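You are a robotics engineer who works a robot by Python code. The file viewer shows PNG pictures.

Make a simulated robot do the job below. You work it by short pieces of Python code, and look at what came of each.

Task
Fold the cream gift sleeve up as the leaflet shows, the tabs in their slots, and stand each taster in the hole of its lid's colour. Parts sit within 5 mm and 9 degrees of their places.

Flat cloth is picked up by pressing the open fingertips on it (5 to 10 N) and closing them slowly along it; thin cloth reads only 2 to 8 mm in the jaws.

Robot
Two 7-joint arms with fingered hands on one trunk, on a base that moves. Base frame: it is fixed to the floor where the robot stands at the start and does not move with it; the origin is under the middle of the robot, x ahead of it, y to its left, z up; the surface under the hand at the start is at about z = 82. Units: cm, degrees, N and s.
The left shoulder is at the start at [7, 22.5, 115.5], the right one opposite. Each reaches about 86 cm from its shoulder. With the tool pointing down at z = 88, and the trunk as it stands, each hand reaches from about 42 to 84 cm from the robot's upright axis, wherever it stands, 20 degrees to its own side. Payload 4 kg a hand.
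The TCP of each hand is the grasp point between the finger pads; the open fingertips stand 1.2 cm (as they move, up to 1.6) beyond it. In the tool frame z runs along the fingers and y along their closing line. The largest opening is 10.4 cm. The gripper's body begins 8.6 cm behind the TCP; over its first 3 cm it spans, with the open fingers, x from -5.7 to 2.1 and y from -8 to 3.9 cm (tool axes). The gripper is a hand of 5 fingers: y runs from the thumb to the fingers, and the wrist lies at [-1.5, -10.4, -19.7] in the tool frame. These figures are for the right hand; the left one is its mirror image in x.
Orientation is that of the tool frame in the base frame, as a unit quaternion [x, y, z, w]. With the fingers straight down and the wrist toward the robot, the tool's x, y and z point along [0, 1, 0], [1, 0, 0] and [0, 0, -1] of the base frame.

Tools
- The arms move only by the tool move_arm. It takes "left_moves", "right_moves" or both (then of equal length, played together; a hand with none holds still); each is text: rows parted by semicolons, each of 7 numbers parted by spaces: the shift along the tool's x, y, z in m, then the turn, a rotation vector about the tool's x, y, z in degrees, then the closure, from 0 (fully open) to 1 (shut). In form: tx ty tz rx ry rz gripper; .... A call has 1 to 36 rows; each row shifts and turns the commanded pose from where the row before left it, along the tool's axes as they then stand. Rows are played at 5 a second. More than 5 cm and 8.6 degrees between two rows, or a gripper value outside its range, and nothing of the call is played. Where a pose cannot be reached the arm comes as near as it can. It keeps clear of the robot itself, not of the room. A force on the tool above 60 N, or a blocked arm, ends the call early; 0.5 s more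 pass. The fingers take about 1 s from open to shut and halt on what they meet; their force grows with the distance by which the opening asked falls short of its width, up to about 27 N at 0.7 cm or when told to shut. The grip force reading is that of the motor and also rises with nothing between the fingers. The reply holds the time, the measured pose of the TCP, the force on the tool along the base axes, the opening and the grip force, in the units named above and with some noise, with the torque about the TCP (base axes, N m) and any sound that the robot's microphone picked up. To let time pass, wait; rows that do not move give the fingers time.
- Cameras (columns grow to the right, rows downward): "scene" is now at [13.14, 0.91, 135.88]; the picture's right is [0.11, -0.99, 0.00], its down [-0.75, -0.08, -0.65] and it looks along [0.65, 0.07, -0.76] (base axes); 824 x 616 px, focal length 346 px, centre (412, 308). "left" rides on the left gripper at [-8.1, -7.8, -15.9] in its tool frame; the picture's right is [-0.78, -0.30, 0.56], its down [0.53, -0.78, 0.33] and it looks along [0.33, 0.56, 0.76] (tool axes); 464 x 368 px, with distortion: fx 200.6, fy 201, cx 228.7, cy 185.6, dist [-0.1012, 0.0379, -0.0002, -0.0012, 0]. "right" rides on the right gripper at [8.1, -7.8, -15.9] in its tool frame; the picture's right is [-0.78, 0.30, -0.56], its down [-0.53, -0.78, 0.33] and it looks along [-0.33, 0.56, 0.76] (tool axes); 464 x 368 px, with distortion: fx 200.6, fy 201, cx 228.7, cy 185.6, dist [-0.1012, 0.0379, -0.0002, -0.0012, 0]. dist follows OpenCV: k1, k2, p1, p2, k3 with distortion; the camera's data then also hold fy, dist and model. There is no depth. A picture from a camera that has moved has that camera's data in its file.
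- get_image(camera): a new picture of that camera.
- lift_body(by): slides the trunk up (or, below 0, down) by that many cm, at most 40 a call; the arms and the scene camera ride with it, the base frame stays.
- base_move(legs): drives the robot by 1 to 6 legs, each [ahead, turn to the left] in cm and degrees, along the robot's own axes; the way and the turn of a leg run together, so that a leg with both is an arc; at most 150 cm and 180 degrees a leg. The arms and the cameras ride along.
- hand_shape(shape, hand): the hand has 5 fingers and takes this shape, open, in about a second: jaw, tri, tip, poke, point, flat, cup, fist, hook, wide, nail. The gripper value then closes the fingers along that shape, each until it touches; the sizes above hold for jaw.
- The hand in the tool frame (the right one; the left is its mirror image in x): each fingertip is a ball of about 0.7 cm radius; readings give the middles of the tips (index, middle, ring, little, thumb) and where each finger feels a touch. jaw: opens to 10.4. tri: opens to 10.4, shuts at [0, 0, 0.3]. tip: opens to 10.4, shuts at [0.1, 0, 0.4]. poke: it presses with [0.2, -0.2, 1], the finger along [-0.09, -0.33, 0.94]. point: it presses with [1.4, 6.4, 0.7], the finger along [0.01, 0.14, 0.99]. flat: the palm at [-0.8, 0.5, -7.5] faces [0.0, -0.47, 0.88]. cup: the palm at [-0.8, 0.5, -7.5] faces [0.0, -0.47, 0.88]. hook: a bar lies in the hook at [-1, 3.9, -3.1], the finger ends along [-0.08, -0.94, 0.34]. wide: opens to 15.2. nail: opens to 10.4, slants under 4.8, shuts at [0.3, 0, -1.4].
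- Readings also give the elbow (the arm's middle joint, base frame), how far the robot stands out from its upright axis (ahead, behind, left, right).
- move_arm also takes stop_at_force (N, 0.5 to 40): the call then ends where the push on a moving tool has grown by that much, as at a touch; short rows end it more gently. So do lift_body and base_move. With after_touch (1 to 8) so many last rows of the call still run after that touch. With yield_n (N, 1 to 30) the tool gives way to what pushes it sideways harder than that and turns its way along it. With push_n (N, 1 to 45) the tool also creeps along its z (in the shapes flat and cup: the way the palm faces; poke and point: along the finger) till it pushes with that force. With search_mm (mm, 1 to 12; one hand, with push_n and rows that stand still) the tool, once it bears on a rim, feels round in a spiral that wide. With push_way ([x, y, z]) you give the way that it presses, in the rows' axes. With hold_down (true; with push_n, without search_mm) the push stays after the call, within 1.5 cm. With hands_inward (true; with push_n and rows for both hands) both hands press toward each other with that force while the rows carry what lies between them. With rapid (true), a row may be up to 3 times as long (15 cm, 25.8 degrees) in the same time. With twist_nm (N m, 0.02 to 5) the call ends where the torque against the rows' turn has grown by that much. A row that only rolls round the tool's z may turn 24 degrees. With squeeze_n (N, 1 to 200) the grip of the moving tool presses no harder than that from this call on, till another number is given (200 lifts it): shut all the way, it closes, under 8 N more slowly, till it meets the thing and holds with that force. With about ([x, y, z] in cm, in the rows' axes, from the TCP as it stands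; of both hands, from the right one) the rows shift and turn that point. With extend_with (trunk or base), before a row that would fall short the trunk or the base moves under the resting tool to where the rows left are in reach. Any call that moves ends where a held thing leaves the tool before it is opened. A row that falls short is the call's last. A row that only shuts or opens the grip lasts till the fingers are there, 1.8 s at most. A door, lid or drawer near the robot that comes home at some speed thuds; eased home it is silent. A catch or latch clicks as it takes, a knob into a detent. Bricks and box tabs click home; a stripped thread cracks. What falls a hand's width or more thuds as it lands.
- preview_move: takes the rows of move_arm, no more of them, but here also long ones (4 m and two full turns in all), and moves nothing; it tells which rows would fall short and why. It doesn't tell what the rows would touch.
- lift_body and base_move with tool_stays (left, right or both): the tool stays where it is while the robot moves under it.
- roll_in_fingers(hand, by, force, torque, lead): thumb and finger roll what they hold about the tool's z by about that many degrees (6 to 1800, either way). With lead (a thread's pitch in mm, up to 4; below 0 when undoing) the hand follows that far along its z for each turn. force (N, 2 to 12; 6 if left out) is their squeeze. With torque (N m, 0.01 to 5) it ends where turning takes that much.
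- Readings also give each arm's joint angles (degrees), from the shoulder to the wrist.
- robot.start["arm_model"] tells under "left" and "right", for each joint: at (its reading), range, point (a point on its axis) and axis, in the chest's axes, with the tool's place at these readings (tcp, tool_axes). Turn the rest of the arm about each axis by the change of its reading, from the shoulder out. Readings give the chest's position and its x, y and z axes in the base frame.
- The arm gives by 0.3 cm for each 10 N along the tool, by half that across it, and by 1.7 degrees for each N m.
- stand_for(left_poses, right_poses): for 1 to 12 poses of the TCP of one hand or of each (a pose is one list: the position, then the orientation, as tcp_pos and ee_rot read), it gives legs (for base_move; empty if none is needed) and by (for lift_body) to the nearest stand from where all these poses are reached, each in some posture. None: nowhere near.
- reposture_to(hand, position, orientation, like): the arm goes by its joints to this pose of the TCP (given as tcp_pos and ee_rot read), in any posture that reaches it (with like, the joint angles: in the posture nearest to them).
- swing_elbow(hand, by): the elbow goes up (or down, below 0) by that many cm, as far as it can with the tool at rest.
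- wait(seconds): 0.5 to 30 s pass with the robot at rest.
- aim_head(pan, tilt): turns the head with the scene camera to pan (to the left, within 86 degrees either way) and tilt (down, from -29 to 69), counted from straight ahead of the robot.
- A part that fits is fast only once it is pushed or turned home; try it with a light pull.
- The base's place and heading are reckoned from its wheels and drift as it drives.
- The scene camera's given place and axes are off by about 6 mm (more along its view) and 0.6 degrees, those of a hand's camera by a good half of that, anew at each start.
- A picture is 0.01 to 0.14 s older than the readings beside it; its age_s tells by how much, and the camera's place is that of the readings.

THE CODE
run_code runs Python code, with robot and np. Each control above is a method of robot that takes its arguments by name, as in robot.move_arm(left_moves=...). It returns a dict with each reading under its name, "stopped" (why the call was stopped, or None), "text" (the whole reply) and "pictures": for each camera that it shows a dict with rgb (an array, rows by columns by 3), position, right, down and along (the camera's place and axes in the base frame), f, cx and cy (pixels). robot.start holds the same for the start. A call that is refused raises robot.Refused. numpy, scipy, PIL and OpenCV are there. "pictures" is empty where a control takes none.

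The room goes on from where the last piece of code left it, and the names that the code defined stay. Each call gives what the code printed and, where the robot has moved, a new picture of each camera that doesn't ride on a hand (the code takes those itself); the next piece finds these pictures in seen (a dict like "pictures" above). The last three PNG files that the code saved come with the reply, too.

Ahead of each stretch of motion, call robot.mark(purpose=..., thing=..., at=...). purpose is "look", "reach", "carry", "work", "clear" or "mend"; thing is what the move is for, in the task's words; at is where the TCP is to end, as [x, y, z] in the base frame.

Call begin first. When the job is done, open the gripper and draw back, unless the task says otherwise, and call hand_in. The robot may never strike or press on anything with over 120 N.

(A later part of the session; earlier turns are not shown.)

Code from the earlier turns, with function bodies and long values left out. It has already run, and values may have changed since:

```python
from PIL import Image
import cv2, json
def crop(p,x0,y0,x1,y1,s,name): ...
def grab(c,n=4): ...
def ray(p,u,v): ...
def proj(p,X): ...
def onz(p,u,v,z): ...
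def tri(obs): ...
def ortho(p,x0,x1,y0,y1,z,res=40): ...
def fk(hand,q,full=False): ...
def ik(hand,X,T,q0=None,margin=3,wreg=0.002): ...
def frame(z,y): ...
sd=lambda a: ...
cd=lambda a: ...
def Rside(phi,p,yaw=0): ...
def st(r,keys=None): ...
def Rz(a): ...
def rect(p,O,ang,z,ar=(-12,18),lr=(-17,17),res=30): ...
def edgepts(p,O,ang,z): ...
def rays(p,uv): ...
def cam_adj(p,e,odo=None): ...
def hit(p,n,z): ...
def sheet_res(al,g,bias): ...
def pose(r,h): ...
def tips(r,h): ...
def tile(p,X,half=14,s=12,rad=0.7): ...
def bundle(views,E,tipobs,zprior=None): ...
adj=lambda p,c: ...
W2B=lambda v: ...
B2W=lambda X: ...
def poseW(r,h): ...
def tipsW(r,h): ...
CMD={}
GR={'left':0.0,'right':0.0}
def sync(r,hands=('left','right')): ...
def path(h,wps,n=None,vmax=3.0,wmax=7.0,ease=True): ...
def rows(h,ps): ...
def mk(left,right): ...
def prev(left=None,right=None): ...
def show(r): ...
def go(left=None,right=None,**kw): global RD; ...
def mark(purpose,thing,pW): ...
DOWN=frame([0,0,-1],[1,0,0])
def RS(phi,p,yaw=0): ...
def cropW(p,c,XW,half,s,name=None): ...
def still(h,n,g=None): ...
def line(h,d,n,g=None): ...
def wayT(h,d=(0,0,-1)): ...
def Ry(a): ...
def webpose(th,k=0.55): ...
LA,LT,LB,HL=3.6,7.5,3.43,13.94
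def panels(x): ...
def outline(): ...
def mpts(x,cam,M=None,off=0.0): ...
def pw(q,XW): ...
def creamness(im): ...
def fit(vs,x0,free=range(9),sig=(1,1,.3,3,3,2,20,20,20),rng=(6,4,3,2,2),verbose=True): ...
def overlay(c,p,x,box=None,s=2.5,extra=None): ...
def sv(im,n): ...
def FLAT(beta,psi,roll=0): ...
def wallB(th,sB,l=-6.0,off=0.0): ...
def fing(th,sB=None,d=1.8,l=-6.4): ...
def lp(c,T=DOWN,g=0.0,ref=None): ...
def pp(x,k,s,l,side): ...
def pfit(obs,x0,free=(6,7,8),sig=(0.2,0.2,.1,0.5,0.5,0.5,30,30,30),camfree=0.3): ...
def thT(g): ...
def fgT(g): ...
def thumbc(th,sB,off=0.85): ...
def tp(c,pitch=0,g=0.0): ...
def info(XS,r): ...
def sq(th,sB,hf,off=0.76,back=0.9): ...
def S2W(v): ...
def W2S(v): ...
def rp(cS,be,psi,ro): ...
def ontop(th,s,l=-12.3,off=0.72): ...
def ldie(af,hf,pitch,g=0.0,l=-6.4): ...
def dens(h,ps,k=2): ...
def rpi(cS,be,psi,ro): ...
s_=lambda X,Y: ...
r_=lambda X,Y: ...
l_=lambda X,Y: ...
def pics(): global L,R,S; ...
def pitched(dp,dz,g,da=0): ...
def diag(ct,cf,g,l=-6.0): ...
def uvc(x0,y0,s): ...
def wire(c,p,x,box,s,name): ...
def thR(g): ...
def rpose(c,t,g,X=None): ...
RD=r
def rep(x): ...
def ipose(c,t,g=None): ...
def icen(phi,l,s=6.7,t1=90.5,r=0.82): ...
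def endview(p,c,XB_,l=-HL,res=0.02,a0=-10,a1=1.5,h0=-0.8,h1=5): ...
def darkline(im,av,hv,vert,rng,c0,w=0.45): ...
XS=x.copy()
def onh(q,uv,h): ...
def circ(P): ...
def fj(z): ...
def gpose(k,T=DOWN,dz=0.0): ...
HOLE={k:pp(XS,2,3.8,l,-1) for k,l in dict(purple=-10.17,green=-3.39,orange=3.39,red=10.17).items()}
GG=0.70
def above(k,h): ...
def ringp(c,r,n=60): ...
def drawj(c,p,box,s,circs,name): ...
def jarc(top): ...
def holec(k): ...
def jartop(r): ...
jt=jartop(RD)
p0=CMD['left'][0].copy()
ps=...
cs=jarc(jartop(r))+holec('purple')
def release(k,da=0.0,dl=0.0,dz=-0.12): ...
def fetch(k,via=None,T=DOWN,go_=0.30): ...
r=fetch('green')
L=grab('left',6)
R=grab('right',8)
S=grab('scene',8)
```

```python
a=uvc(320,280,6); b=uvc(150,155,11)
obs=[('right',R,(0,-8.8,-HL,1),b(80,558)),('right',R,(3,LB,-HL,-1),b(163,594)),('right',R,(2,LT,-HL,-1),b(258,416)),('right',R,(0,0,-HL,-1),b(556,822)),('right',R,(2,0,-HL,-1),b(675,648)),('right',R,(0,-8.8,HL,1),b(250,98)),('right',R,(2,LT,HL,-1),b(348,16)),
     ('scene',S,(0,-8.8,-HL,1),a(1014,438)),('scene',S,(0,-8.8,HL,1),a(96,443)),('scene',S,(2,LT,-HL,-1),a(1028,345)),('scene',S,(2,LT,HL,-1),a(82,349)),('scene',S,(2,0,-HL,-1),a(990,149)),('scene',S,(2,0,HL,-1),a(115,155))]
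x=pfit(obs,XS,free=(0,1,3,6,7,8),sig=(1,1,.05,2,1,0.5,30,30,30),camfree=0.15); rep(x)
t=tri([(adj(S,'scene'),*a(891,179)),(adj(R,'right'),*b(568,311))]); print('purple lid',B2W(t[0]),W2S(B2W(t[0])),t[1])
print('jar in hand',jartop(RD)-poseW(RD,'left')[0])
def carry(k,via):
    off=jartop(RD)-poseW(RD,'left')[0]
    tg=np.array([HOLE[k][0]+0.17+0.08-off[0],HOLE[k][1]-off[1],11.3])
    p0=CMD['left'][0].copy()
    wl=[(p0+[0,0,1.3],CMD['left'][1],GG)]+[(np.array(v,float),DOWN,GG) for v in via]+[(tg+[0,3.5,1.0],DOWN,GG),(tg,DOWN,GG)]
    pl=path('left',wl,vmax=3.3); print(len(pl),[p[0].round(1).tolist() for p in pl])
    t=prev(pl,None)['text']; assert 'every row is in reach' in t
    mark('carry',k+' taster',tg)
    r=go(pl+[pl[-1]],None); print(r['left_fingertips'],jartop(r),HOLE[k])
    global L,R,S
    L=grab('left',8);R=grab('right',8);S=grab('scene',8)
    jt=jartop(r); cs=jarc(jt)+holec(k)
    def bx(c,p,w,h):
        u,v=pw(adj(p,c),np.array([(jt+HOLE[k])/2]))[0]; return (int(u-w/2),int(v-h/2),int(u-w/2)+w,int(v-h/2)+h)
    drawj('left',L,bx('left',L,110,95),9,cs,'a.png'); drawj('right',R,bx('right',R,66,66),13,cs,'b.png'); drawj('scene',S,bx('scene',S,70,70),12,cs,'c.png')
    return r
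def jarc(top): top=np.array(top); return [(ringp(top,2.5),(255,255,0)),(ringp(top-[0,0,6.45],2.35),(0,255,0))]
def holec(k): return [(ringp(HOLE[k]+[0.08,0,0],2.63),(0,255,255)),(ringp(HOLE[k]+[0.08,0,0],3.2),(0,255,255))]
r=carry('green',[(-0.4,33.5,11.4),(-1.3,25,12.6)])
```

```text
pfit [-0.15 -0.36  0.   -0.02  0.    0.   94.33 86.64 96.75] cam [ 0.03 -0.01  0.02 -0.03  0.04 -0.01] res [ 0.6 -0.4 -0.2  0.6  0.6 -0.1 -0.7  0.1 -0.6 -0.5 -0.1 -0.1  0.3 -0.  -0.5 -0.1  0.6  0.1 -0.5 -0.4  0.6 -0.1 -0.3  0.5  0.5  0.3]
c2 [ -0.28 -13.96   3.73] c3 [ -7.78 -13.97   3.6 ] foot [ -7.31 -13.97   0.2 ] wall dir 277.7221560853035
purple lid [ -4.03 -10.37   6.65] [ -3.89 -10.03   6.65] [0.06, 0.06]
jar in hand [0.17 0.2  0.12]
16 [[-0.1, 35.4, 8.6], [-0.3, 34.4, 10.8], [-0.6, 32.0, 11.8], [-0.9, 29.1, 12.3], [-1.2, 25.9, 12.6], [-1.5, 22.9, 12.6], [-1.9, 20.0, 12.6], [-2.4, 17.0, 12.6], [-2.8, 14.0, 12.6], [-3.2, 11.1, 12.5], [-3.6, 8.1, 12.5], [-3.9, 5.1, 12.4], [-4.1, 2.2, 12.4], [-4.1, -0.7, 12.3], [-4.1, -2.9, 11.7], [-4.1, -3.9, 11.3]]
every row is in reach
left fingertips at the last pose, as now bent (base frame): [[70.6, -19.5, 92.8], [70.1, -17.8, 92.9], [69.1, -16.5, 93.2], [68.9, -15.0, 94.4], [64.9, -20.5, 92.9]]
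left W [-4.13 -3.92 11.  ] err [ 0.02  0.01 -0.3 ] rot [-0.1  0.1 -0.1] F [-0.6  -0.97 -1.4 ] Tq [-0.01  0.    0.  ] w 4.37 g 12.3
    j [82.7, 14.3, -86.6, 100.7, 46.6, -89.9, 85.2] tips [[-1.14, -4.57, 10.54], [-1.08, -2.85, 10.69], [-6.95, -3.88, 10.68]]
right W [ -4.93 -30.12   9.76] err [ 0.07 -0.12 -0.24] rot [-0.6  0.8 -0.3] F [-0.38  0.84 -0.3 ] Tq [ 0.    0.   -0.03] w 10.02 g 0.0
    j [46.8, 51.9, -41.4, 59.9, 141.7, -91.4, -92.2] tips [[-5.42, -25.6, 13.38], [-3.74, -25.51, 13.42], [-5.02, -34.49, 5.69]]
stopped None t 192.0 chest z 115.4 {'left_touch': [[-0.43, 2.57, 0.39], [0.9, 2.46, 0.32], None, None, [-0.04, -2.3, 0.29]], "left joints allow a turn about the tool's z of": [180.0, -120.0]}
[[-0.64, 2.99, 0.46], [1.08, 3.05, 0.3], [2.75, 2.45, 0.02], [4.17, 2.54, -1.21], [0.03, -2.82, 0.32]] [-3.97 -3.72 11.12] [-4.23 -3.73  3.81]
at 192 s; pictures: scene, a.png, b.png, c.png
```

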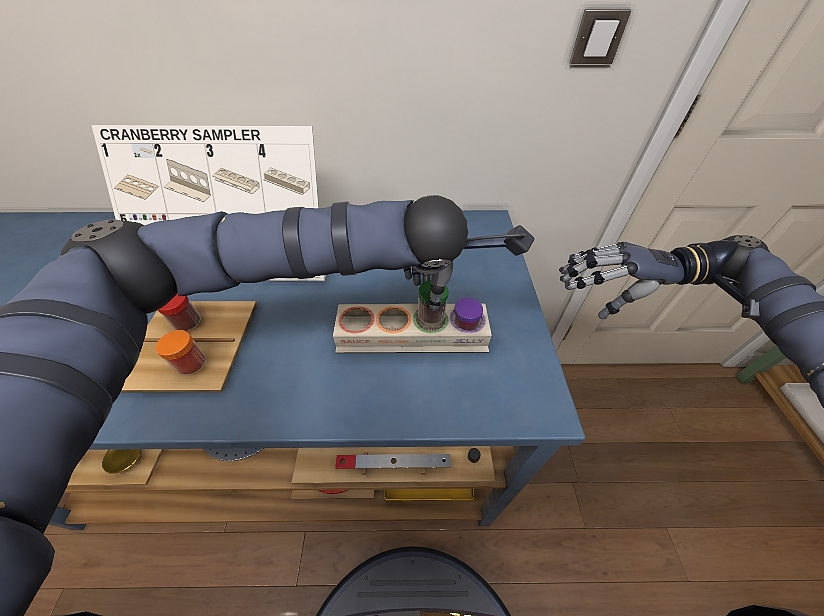

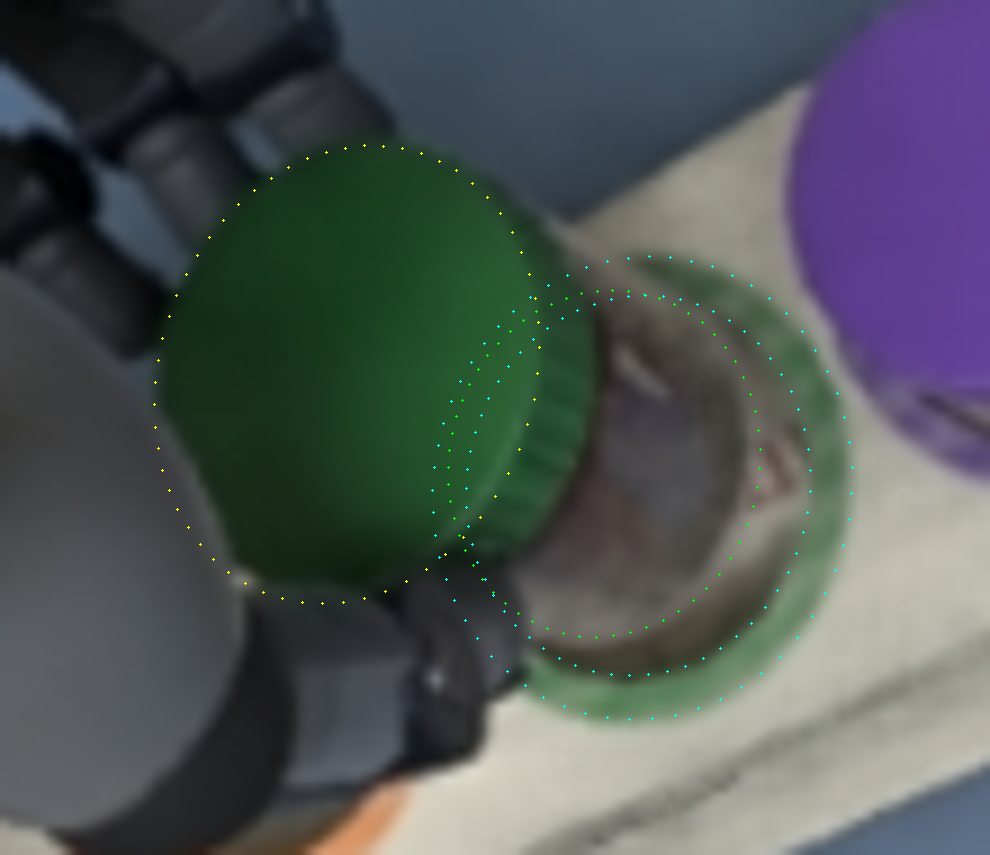

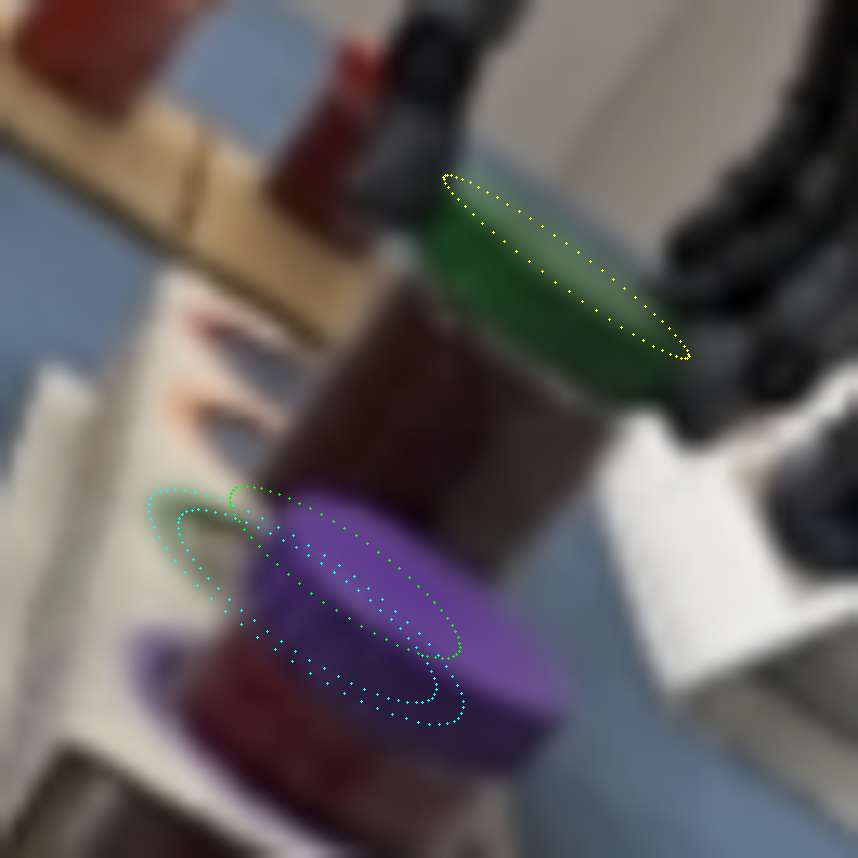

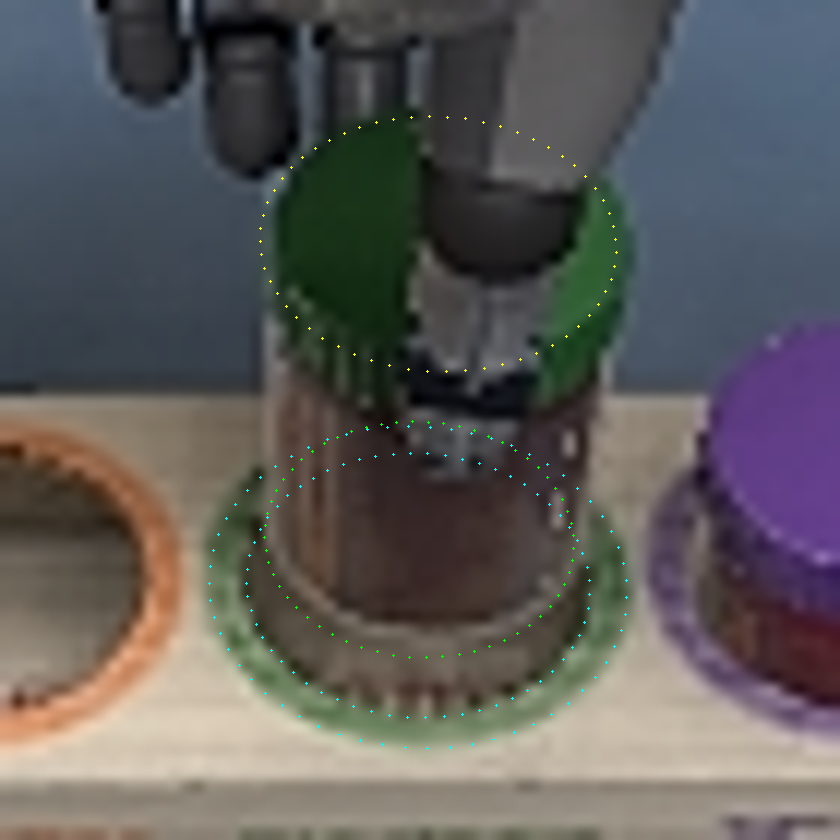

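```python
def lower(k,da,dl,hend):
    p0=CMD['left'][0].copy()
    ps=[(np.array([p0[0]+da+e,p0[1]+dl,h]),DOWN,GG) for e,h in ((-0.06,p0[2]-0.45),(-0.04,9.8),(0,8.7),(0.03,7.7),(0.06,hend+0.4),(0.08,hend))]
    mark('carry',k+' taster',ps[-1][0])
    r=go(ps+[ps[-1]]*2,None,stop_at_force=4); print(r['left_fingertips'],jartop(r),r.get('left_mean force'))
    global L,R,S
    L=grab('left',8);R=grab('right',8);S=grab('scene',8)
    crop(L,190,150,350,300,6,'a.png'); crop(S,320,280,520,380,6,'c.png')
    return r
r=lower('green',0.0,0.1,6.5)
```

```text
left W [-4.15 -3.73  6.52] err [-0.08  0.1   0.02] rot [-0.2  0.  -0.1] F [0.16 0.89 1.  ] Tq [-0.02  0.01  0.  ] w 4.34 g 12.1
    j [78.9, 14.5, -90.2, 99.6, 42.1, -86.1, 86.9] tips [[-1.16, -4.38, 6.06], [-1.28, -2.64, 6.25], [-7.05, -3.82, 6.22]]
right W [ -4.95 -30.08   9.77] err [ 0.05 -0.08 -0.23] rot [-0.6  0.8 -0.3] F [ 0.2   0.67 -0.1 ] Tq [-0.   -0.01 -0.03] w 10.02 g 0.0
    j [46.7, 51.9, -41.4, 59.8, 141.7, -91.4, -92.3] tips [[-5.44, -25.56, 13.39], [-3.77, -25.48, 13.43], [-5.04, -34.45, 5.7]]
stopped stopped in row 8 (left hand): the force on the tool changed by as much as was asked; the commanded pose now lies on the row's line, as far along as the tool got t 194.8 chest z 115.46 {'left_mean force': [0.39, 0.73, 2.55], 'left_touch': [[-0.53, 2.6, 0.45], [0.92, 2.5, 0.37], None, None, [0.02, -2.31, 0.31]], 'right_mean force': [0.03, -0.04, -0.11], "left joints allow a turn about the tool's z of": [180.0, -120.0], 'stopped in row 8 (left hand)': "the force on the tool changed by as much as was asked; the commanded pose now lies on the row's line, as far along as the tool got"}
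[[-0.64, 2.99, 0.46], [1.09, 2.87, 0.27], [2.75, 2.45, 0.02], [4.17, 2.54, -1.21], [-0.1, -2.9, 0.3]] [-4.07 -3.53  6.64] [0.39, 0.73, 2.55]
at 195 s; pictures: scene, a.png, c.png
```

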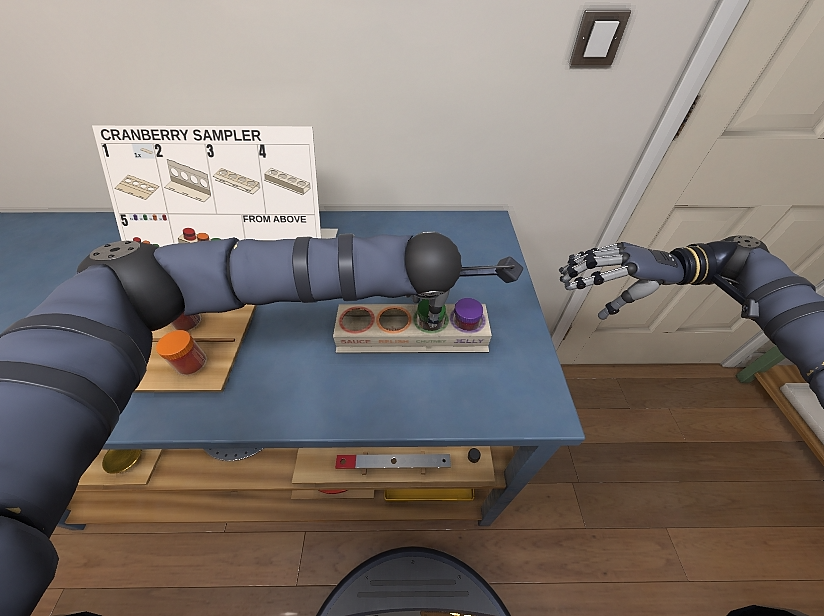

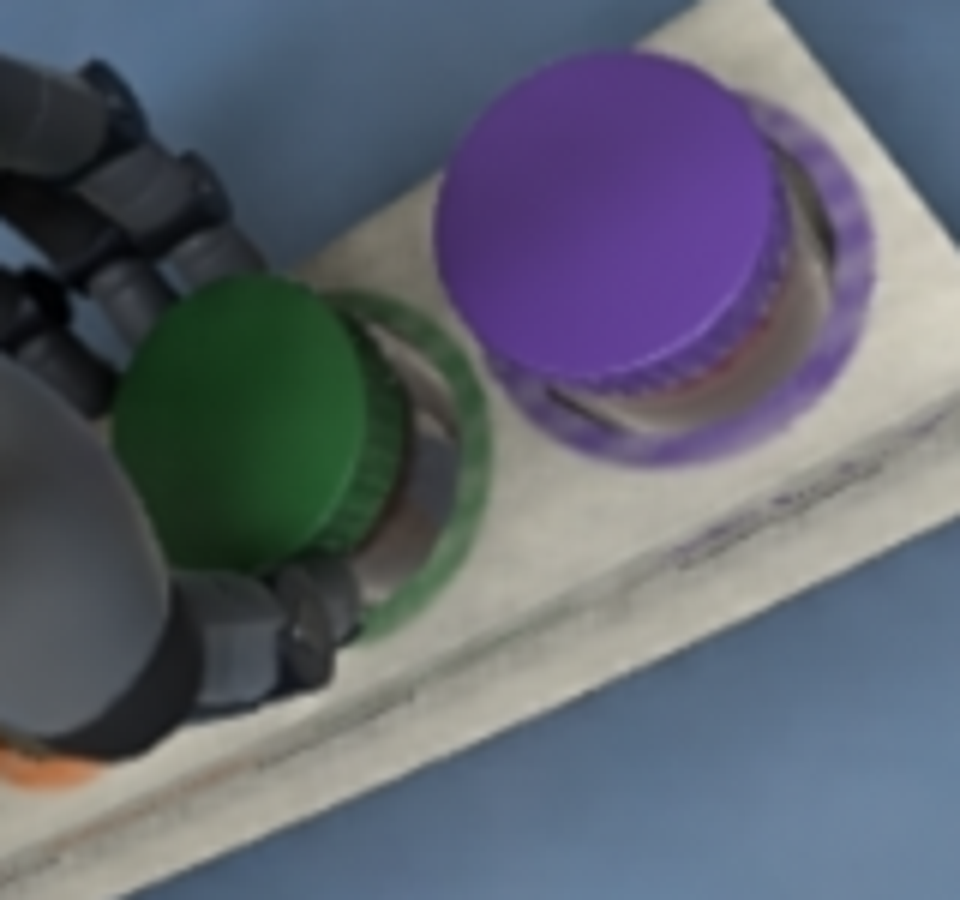

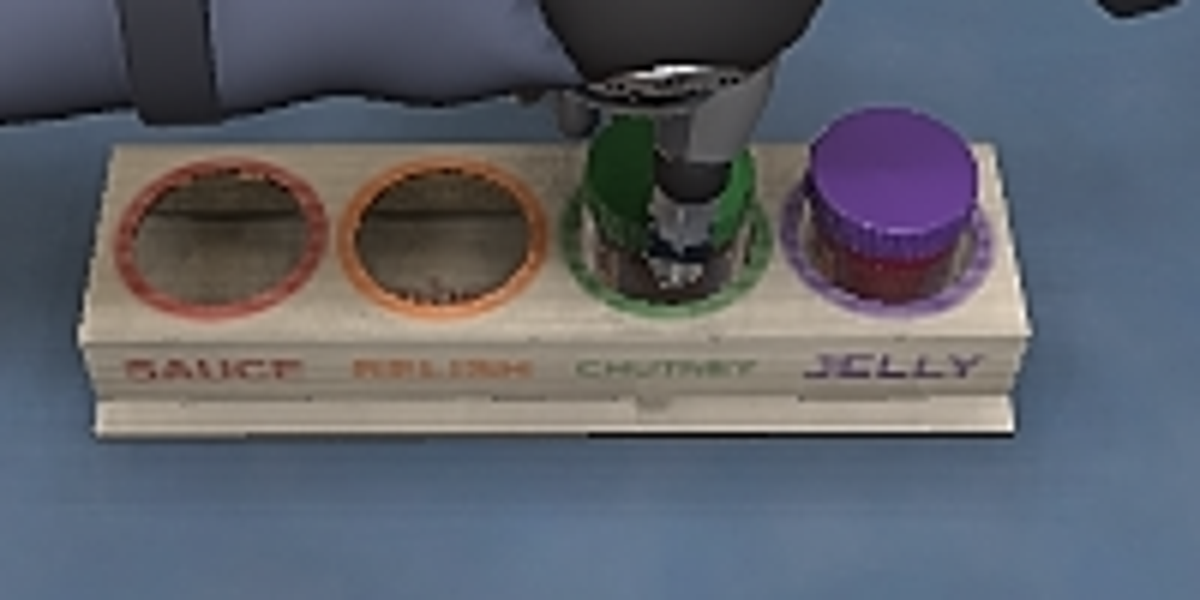

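```python
def release(k):
    p0=CMD['left'][0].copy()
    mark('clear',k+' taster',p0+[0,0,0.3])
    return go([(p0+[0,0,0.03],DOWN,0.52),(p0+[0,0,0.3],DOWN,0.36)],None)
r=release('green')
r=fetch('orange')
L=grab('left',6);R=grab('right',8);S=grab('scene',8)
crop(L,170,130,350,290,5,'a.png'); crop(R,150,145,240,235,10,'b.png'); crop(S,320,280,520,380,6,'c.png')
```

```text
left W [-4.16 -3.87  6.71] err [-0.09 -0.04 -0.09] rot [-0.1  0.1 -0.1] F [-0.34 -0.11  0.4 ] Tq [-0.01  0.   -0.01] w 6.63 g 0.1
    j [79.1, 14.5, -89.9, 99.8, 42.3, -86.5, 86.9] tips [[-0.13, -4.55, 6.32], [-0.15, -2.75, 6.33], [-8.21, -3.8, 6.44]]
right W [ -4.94 -30.09   9.77] err [ 0.06 -0.09 -0.23] rot [-0.6  0.8 -0.3] F [-0.06 -0.92  0.  ] Tq [-0.01 -0.01 -0.02] w 10.02 g 0.0
    j [46.7, 51.9, -41.4, 59.8, 141.7, -91.4, -92.3] tips [[-5.43, -25.57, 13.39], [-3.76, -25.49, 13.43], [-5.04, -34.47, 5.7]]
stopped None t 196.1 chest z 115.46 {"left joints allow a turn about the tool's z of": [180.0, -120.0]}
18 [[-4.1, -3.8, 8.0], [-4.1, -3.6, 10.0], [-4.4, -1.5, 11.7], [-5.0, 1.7, 12.2], [-5.5, 4.6, 12.3], [-6.1, 7.6, 12.3], [-6.6, 10.6, 12.3], [-7.2, 13.6, 12.3], [-7.8, 16.7, 12.4], [-8.4, 19.8, 12.4], [-8.9, 22.9, 12.4], [-9.5, 25.9, 12.4], [-10.0, 28.9, 12.4], [-10.6, 31.9, 12.4], [-11.1, 35.2, 12.0], [-11.6, 37.8, 10.5], [-11.6, 38.0, 8.7], [-11.6, 38.0, 7.5]]
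every row is in reach
left fingertips at the last pose, as now bent (base frame): [[52.7, 19.1, 89.0], [52.2, 20.7, 89.0], [51.9, 22.2, 89.4], [51.4, 23.7, 90.6], [44.8, 17.4, 89.1]]
left W [-11.33  38.01   7.46] err [ 0.24 -0.03 -0.06] rot [-0.1 -0.1 -0.1] F [-0.41  0.02 -0.9 ] Tq [ 0.03 -0.04  0.  ] w 4.44 g 11.4
    j [71.8, 88.6, -84.3, 122.4, 57.0, -50.8, 45.8] tips [[-8.24, 37.42, 7.05], [-8.4, 39.13, 7.02], [-14.11, 38.0, 7.11]]
right W [ -4.95 -30.07   9.78] err [ 0.05 -0.07 -0.22] rot [-0.6  0.8 -0.3] F [-0.1   0.03 -0.6 ] Tq [-0.05  0.02  0.03] w 10.02 g 0.1
    j [46.7, 51.8, -41.5, 59.8, 141.7, -91.5, -92.4] tips [[-5.43, -25.55, 13.4], [-3.76, -25.47, 13.44], [-5.04, -34.44, 5.71]]
stopped None t 201.4 chest z 115.54 {'left_mean force': [0.05, 0.26, -0.04], 'left_touch': [[-0.55, 2.59, 0.46], [0.98, 2.63, 0.45], None, None, [-0.13, -2.34, 0.31]], 'right_mean force': [0.07, 0.53, 0.27], "left joints allow a turn about the tool's z of": [200.0, -130.0]}
[[-0.58, 3.09, 0.41], [1.13, 2.93, 0.44], [2.78, 2.62, -0.01], [4.28, 2.71, -1.09], [-0.01, -2.78, 0.35]]
at 201 s; pictures: scene, a.png, b.png, c.png
```

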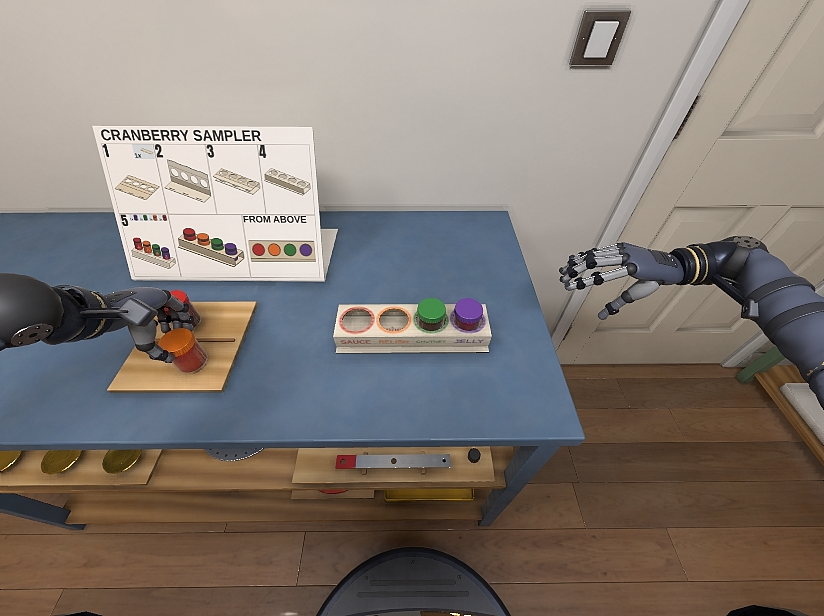

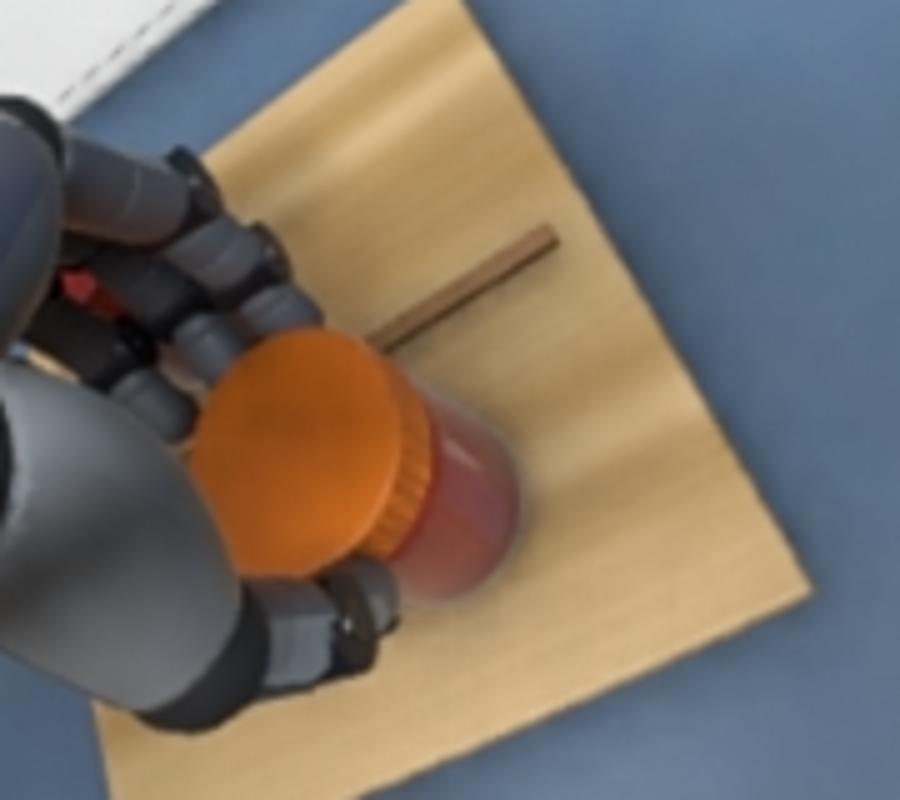

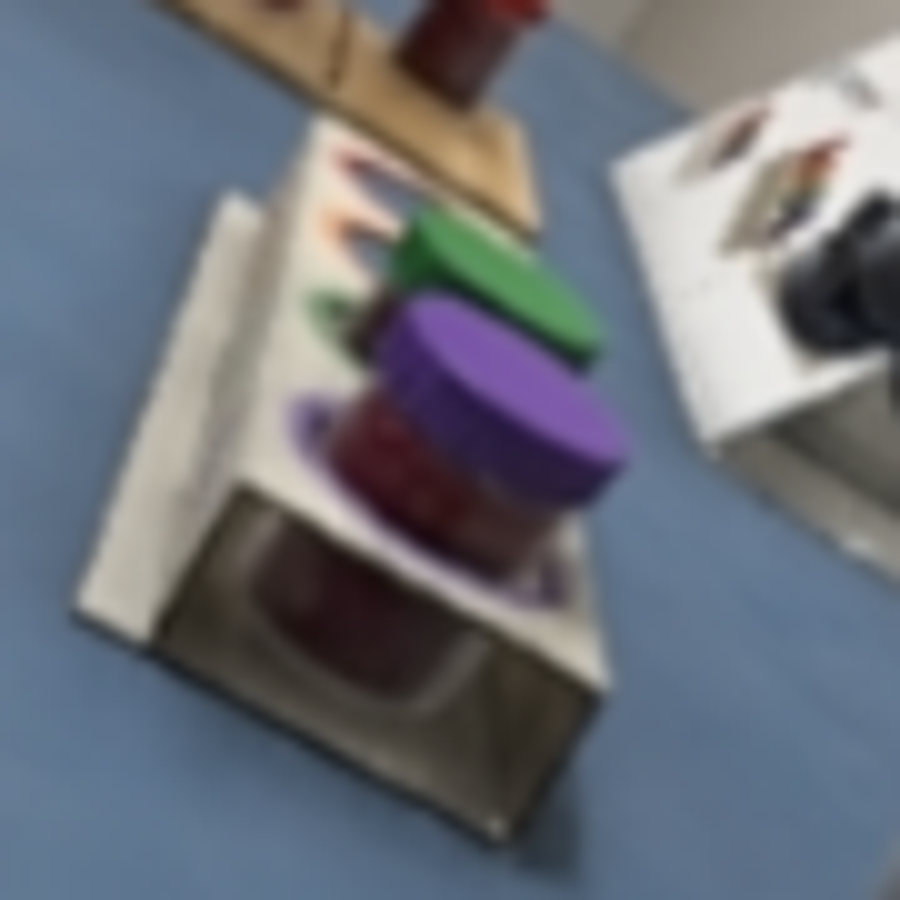

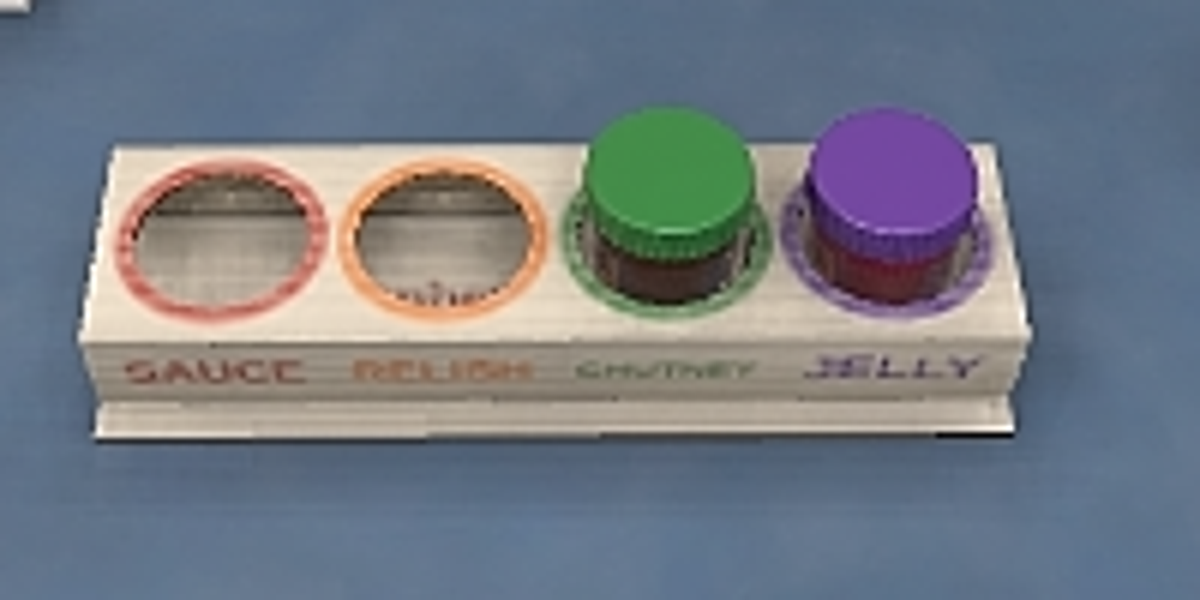

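```python
b=uvc(150,145,10)
t=tri([(adj(S,'scene'),*a(669,169)),(adj(R,'right'),*b(506,276))]); print('green lid',W2S(B2W(t[0])),t[1])
r=carry('orange',[(-11.2,36.2,11.4),(-9.5,28,12.6)])
```

```text
green lid [-3.85 -3.37  6.76] [0.09, 0.09]
15 [[-11.6, 38.0, 8.6], [-11.4, 37.0, 10.8], [-10.9, 34.7, 11.9], [-10.3, 31.8, 12.4], [-9.7, 28.8, 12.6], [-9.0, 25.9, 12.6], [-8.2, 23.1, 12.6], [-7.2, 20.3, 12.6], [-6.3, 17.4, 12.5], [-5.5, 14.6, 12.5], [-4.8, 11.8, 12.5], [-4.3, 9.0, 12.4], [-4.1, 6.2, 12.3], [-4.1, 3.9, 11.7], [-4.1, 2.9, 11.3]]
every row is in reach
left fingertips at the last pose, as now bent (base frame): [[68.8, -12.9, 92.9], [68.2, -11.3, 92.9], [67.4, -9.9, 93.3], [67.1, -8.4, 94.5], [63.0, -14.0, 93.0]]
left W [-4.16  2.9  11.1 ] err [-0.01  0.05 -0.2 ] rot [-0.1  0.1 -0.1] F [ 0.22  0.04 -1.4 ] Tq [-0.   -0.01  0.  ] w 4.34 g 12.1
    j [82.6, 25.9, -85.7, 108.8, 47.4, -87.9, 82.2] tips [[-1.07, 2.32, 10.69], [-1.23, 4.03, 10.65], [-6.94, 2.9, 10.75]]
right W [ -4.92 -30.09   9.77] err [ 0.08 -0.09 -0.23] rot [-0.6  0.8 -0.3] F [ 0.55 -0.27  0.  ] Tq [ 0.03  0.04 -0.01] w 10.02 g 0.0
    j [46.9, 52.1, -41.4, 60.1, 141.8, -91.4, -92.0] tips [[-5.41, -25.57, 13.39], [-3.74, -25.49, 13.43], [-5.02, -34.46, 5.7]]
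stopped None t 204.9 chest z 115.21 {'left_touch': [[-0.5, 2.6, 0.43], [1.02, 2.61, 0.42], None, None, [-0.06, -2.34, 0.35]], "left joints allow a turn about the tool's z of": [220.0, -110.0]}
[[-0.58, 3.09, 0.41], [1.13, 2.93, 0.44], [2.73, 2.53, 0.05], [4.28, 2.71, -1.09], [-0.01, -2.78, 0.35]] [-3.98  3.1  11.22] [-4.22  3.05  3.81]
at 205 s; pictures: scene, a.png, b.png, c.png
```

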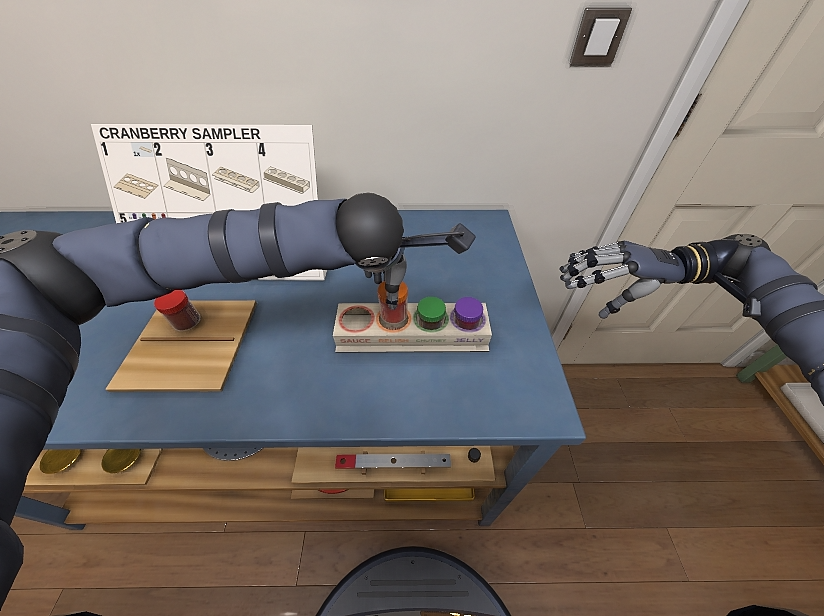

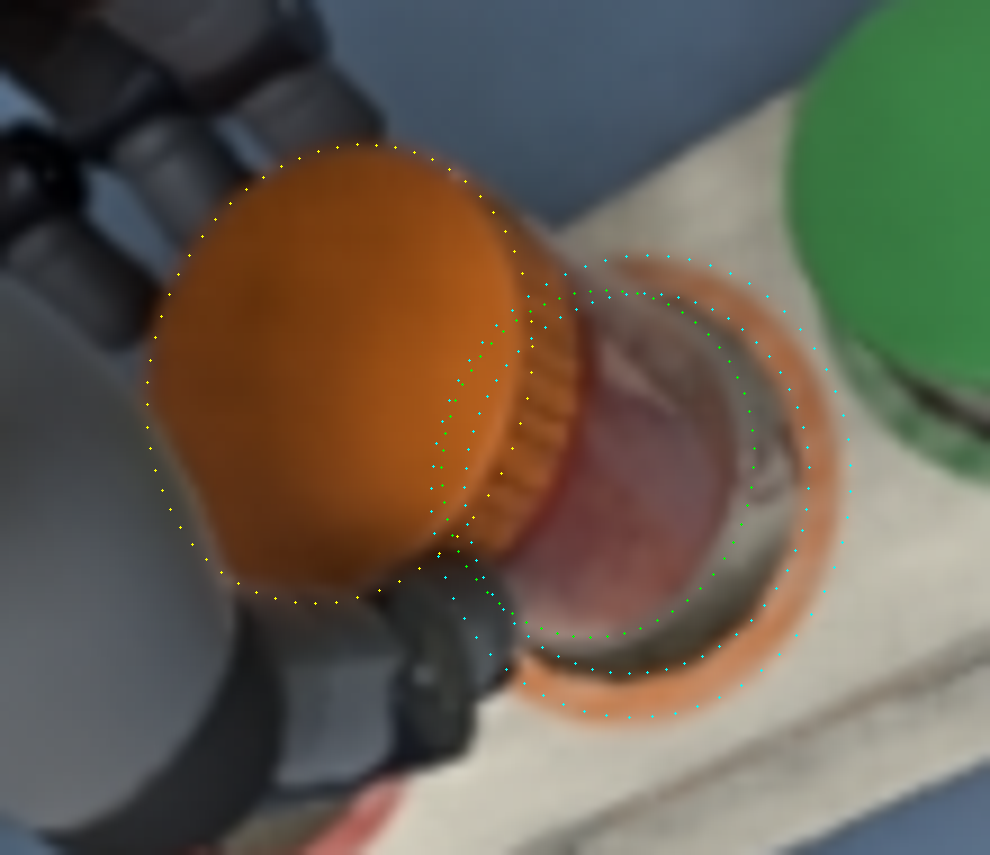

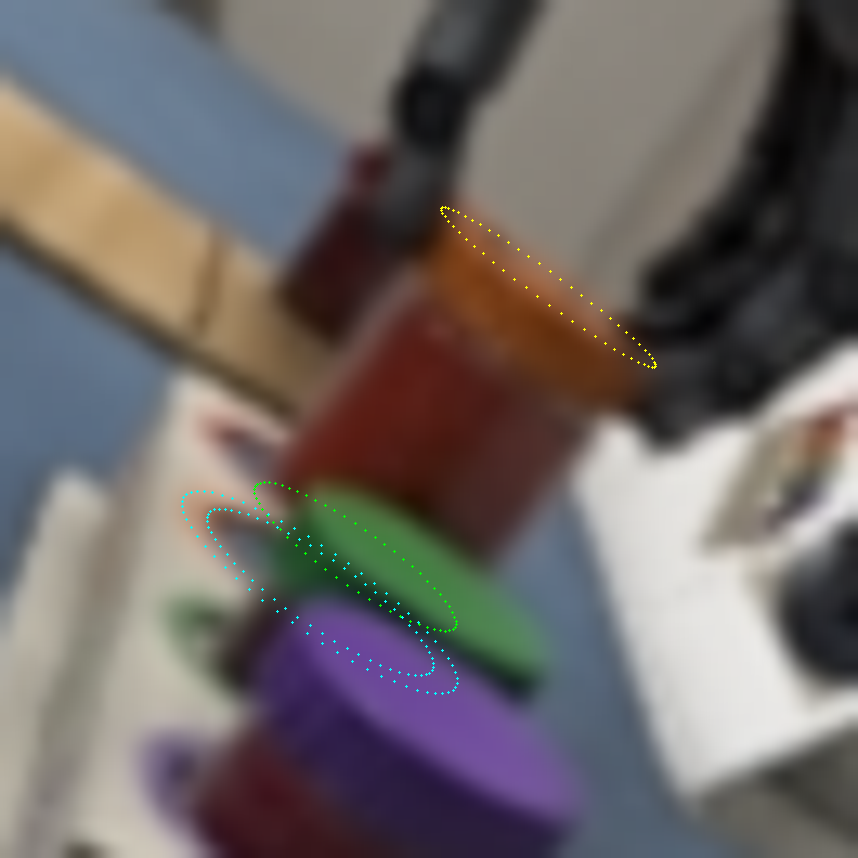

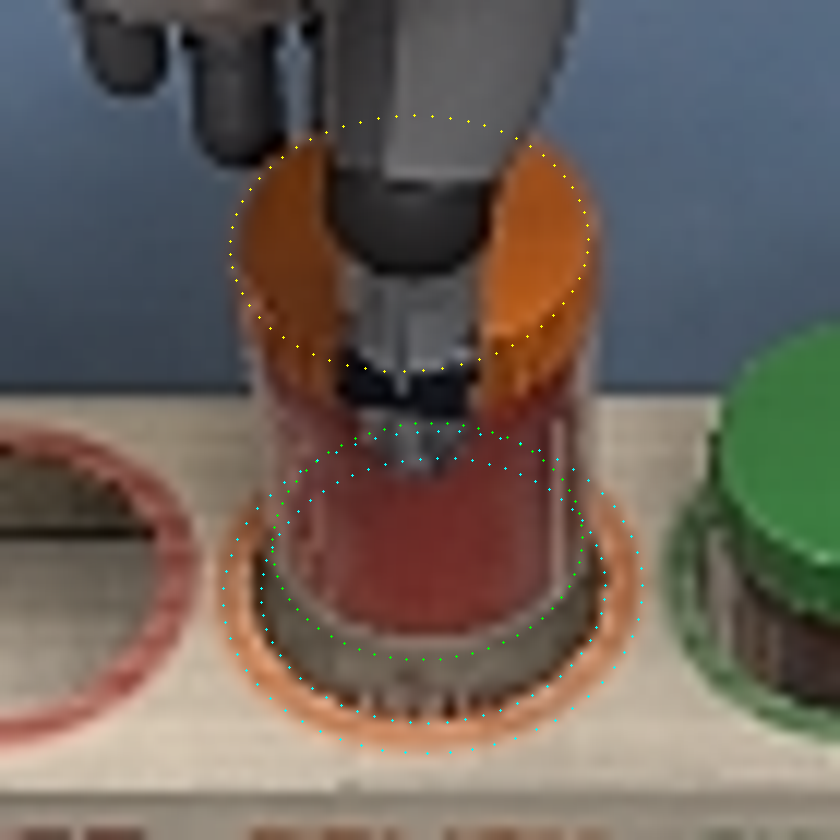

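```python
r=lower('orange',-0.02,0.06,6.55)
```

```text
left W [-4.15  2.89  6.67] err [-0.06 -0.02  0.12] rot [-0.2  0.  -0.1] F [-0.49  0.46  0.9 ] Tq [ 0.02  0.   -0.01] w 4.34 g 12.1
    j [78.4, 26.1, -89.1, 107.7, 42.1, -84.1, 83.9] tips [[-1.06, 2.3, 6.26], [-1.22, 4.01, 6.23], [-6.93, 2.89, 6.32]]
right W [ -4.96 -30.09   9.79] err [ 0.04 -0.09 -0.21] rot [-0.6  0.8 -0.3] F [-0.56  0.58  0.5 ] Tq [ 0.02  0.02 -0.01] w 10.02 g 0.0
    j [46.8, 52.0, -41.4, 60.0, 141.8, -91.4, -92.1] tips [[-5.45, -25.57, 13.41], [-3.78, -25.48, 13.45], [-5.06, -34.46, 5.72]]
stopped None t 207.4 chest z 115.23 {'left_mean force': [-0.58, -0.44, 1.32], 'left_touch': [[-0.51, 2.62, 0.36], [0.95, 2.52, 0.48], None, None, [0.0, -2.28, 0.21]], 'right_mean force': [0.26, 0.06, 0.0], "left joints allow a turn about the tool's z of": [220.0, -110.0]}
[[-0.58, 3.09, 0.41], [1.13, 2.93, 0.44], [2.73, 2.53, 0.05], [4.28, 2.71, -1.09], [-0.01, -2.78, 0.35]] [-3.97  3.09  6.79] [-0.58, -0.44, 1.32]
at 207 s; pictures: scene, a.png, c.png
```

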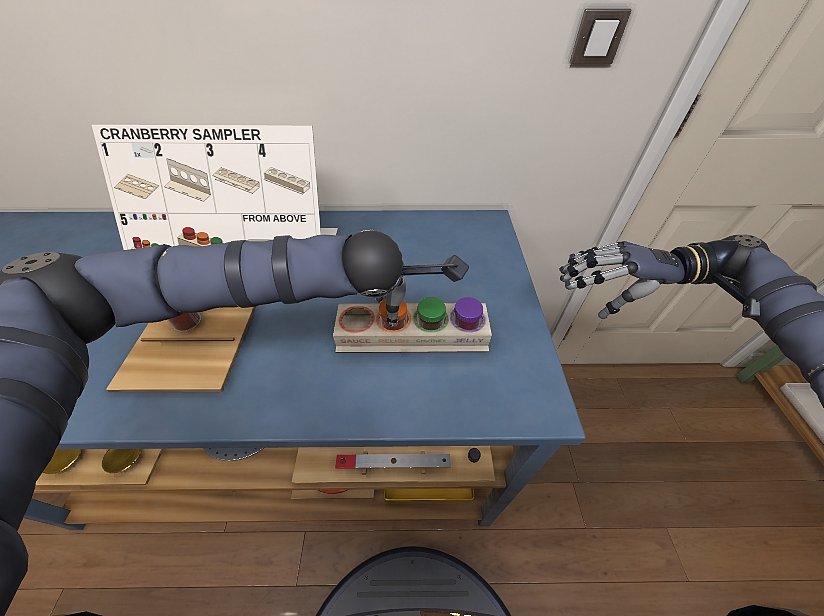

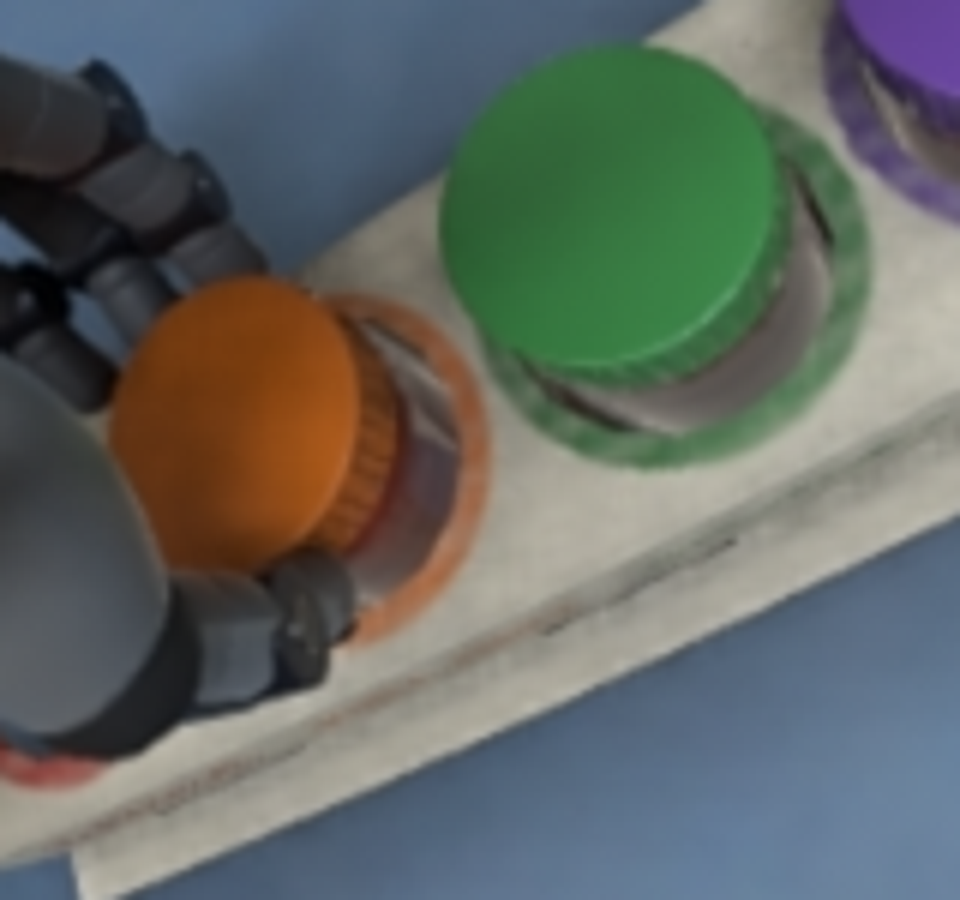

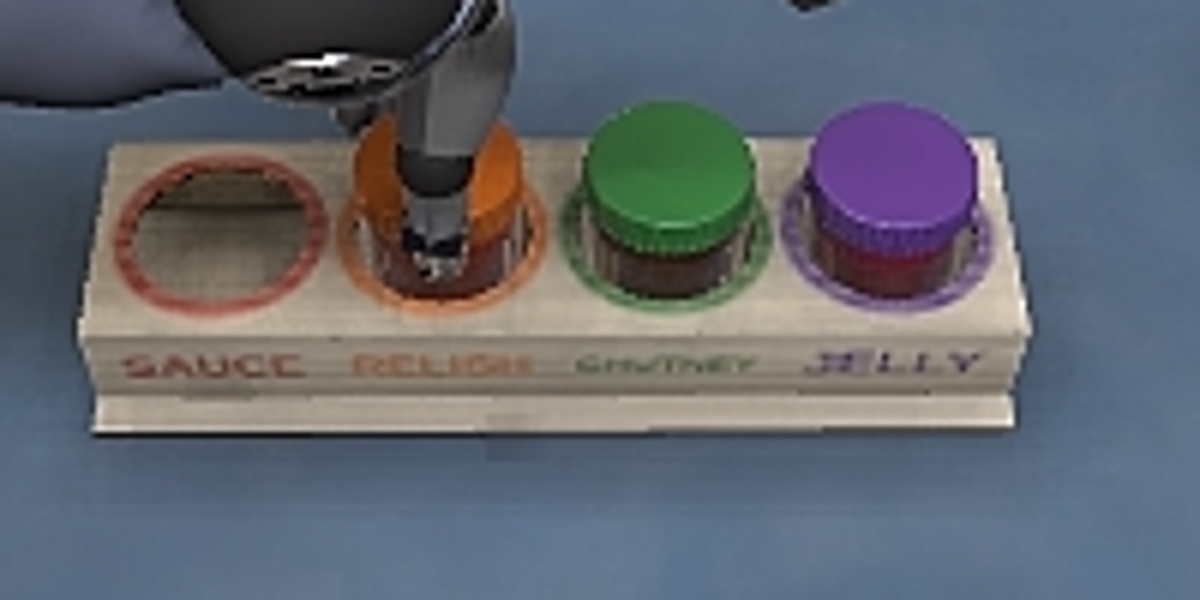

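```python
r=release('orange')
r=fetch('red')
L=grab('left',6);R=grab('right',8);S=grab('scene',8)
crop(L,170,130,350,290,5,'a.png'); crop(R,150,145,240,235,10,'b.png'); crop(S,320,280,520,380,6,'c.png')
```

```text
left W [-4.21  2.96  6.91] err [-0.12  0.05  0.06] rot [-0.2  0.  -0.1] F [0.14 0.48 0.5 ] Tq [-0.02  0.02 -0.01] w 6.71 g 0.2
    j [78.6, 26.1, -88.9, 107.7, 42.4, -84.3, 83.7] tips [[-0.22, 2.39, 6.49], [-0.2, 4.02, 6.53], [-8.44, 2.94, 6.56]]
right W [ -4.94 -30.09   9.78] err [ 0.06 -0.09 -0.22] rot [-0.6  0.8 -0.3] F [ 0.36 -0.21 -0.6 ] Tq [ 0.02 -0.01  0.  ] w 10.02 g 0.0
    j [46.8, 52.0, -41.4, 60.0, 141.8, -91.4, -92.1] tips [[-5.43, -25.56, 13.4], [-3.76, -25.48, 13.44], [-5.03, -34.46, 5.71]]
stopped None t 208.7 chest z 115.23 {"left joints allow a turn about the tool's z of": [220.0, -110.0]}
17 [[-4.1, 2.9, 8.1], [-4.1, 3.1, 10.2], [-4.0, 5.5, 11.8], [-3.9, 8.7, 12.2], [-3.7, 11.6, 12.3], [-3.6, 14.6, 12.3], [-3.5, 17.7, 12.3], [-3.3, 20.8, 12.4], [-3.2, 24.0, 12.4], [-3.0, 27.1, 12.4], [-2.9, 30.2, 12.4], [-2.8, 33.2, 12.4], [-2.6, 36.2, 12.4], [-2.5, 39.5, 12.0], [-2.4, 42.3, 10.6], [-2.4, 42.5, 8.8], [-2.4, 42.6, 7.5]]
every row is in reach
left fingertips at the last pose, as now bent (base frame): [[60.2, 25.9, 89.0], [59.8, 27.6, 89.0], [59.4, 29.1, 89.4], [59.0, 30.6, 90.6], [52.2, 24.2, 89.1]]
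left W [-2.32 42.66  7.22] err [ 0.09  0.08 -0.3 ] rot [-0.2  0.  -0.1] F [-0.54 -0.78 -0.3 ] Tq [ 0.03  0.   -0.02] w 4.39 g 12.0
    j [75.1, 77.4, -84.2, 99.5, 67.9, -48.5, 30.0] tips [[0.56, 42.06, 6.88], [0.66, 43.81, 6.96], [-5.25, 42.7, 6.89]]
right W [ -4.94 -30.06   9.78] err [ 0.06 -0.06 -0.22] rot [-0.6  0.8 -0.3] F [0.03 0.82 0.4 ] Tq [-0.03 -0.03  0.02] w 10.02 g 0.0
    j [46.7, 51.8, -41.5, 59.7, 141.7, -91.5, -92.5] tips [[-5.43, -25.54, 13.4], [-3.76, -25.46, 13.44], [-5.04, -34.43, 5.71]]
stopped None t 214.1 chest z 115.57 {'left_mean force': [-0.34, 0.14, -0.06], 'left_touch': [[-0.48, 2.43, 0.38], [0.97, 2.33, 0.28], None, None, [0.02, -2.44, 0.31]], 'right_mean force': [0.18, 0.0, -0.07], "left joints allow a turn about the tool's z of": [160.0, -170.0]}
[[-0.6, 2.88, 0.34], [1.15, 2.98, 0.26], [2.69, 2.4, -0.03], [4.28, 2.7, -1.21], [0.03, -2.93, 0.33]]
at 214 s; pictures: scene, a.png, b.png, c.png
```

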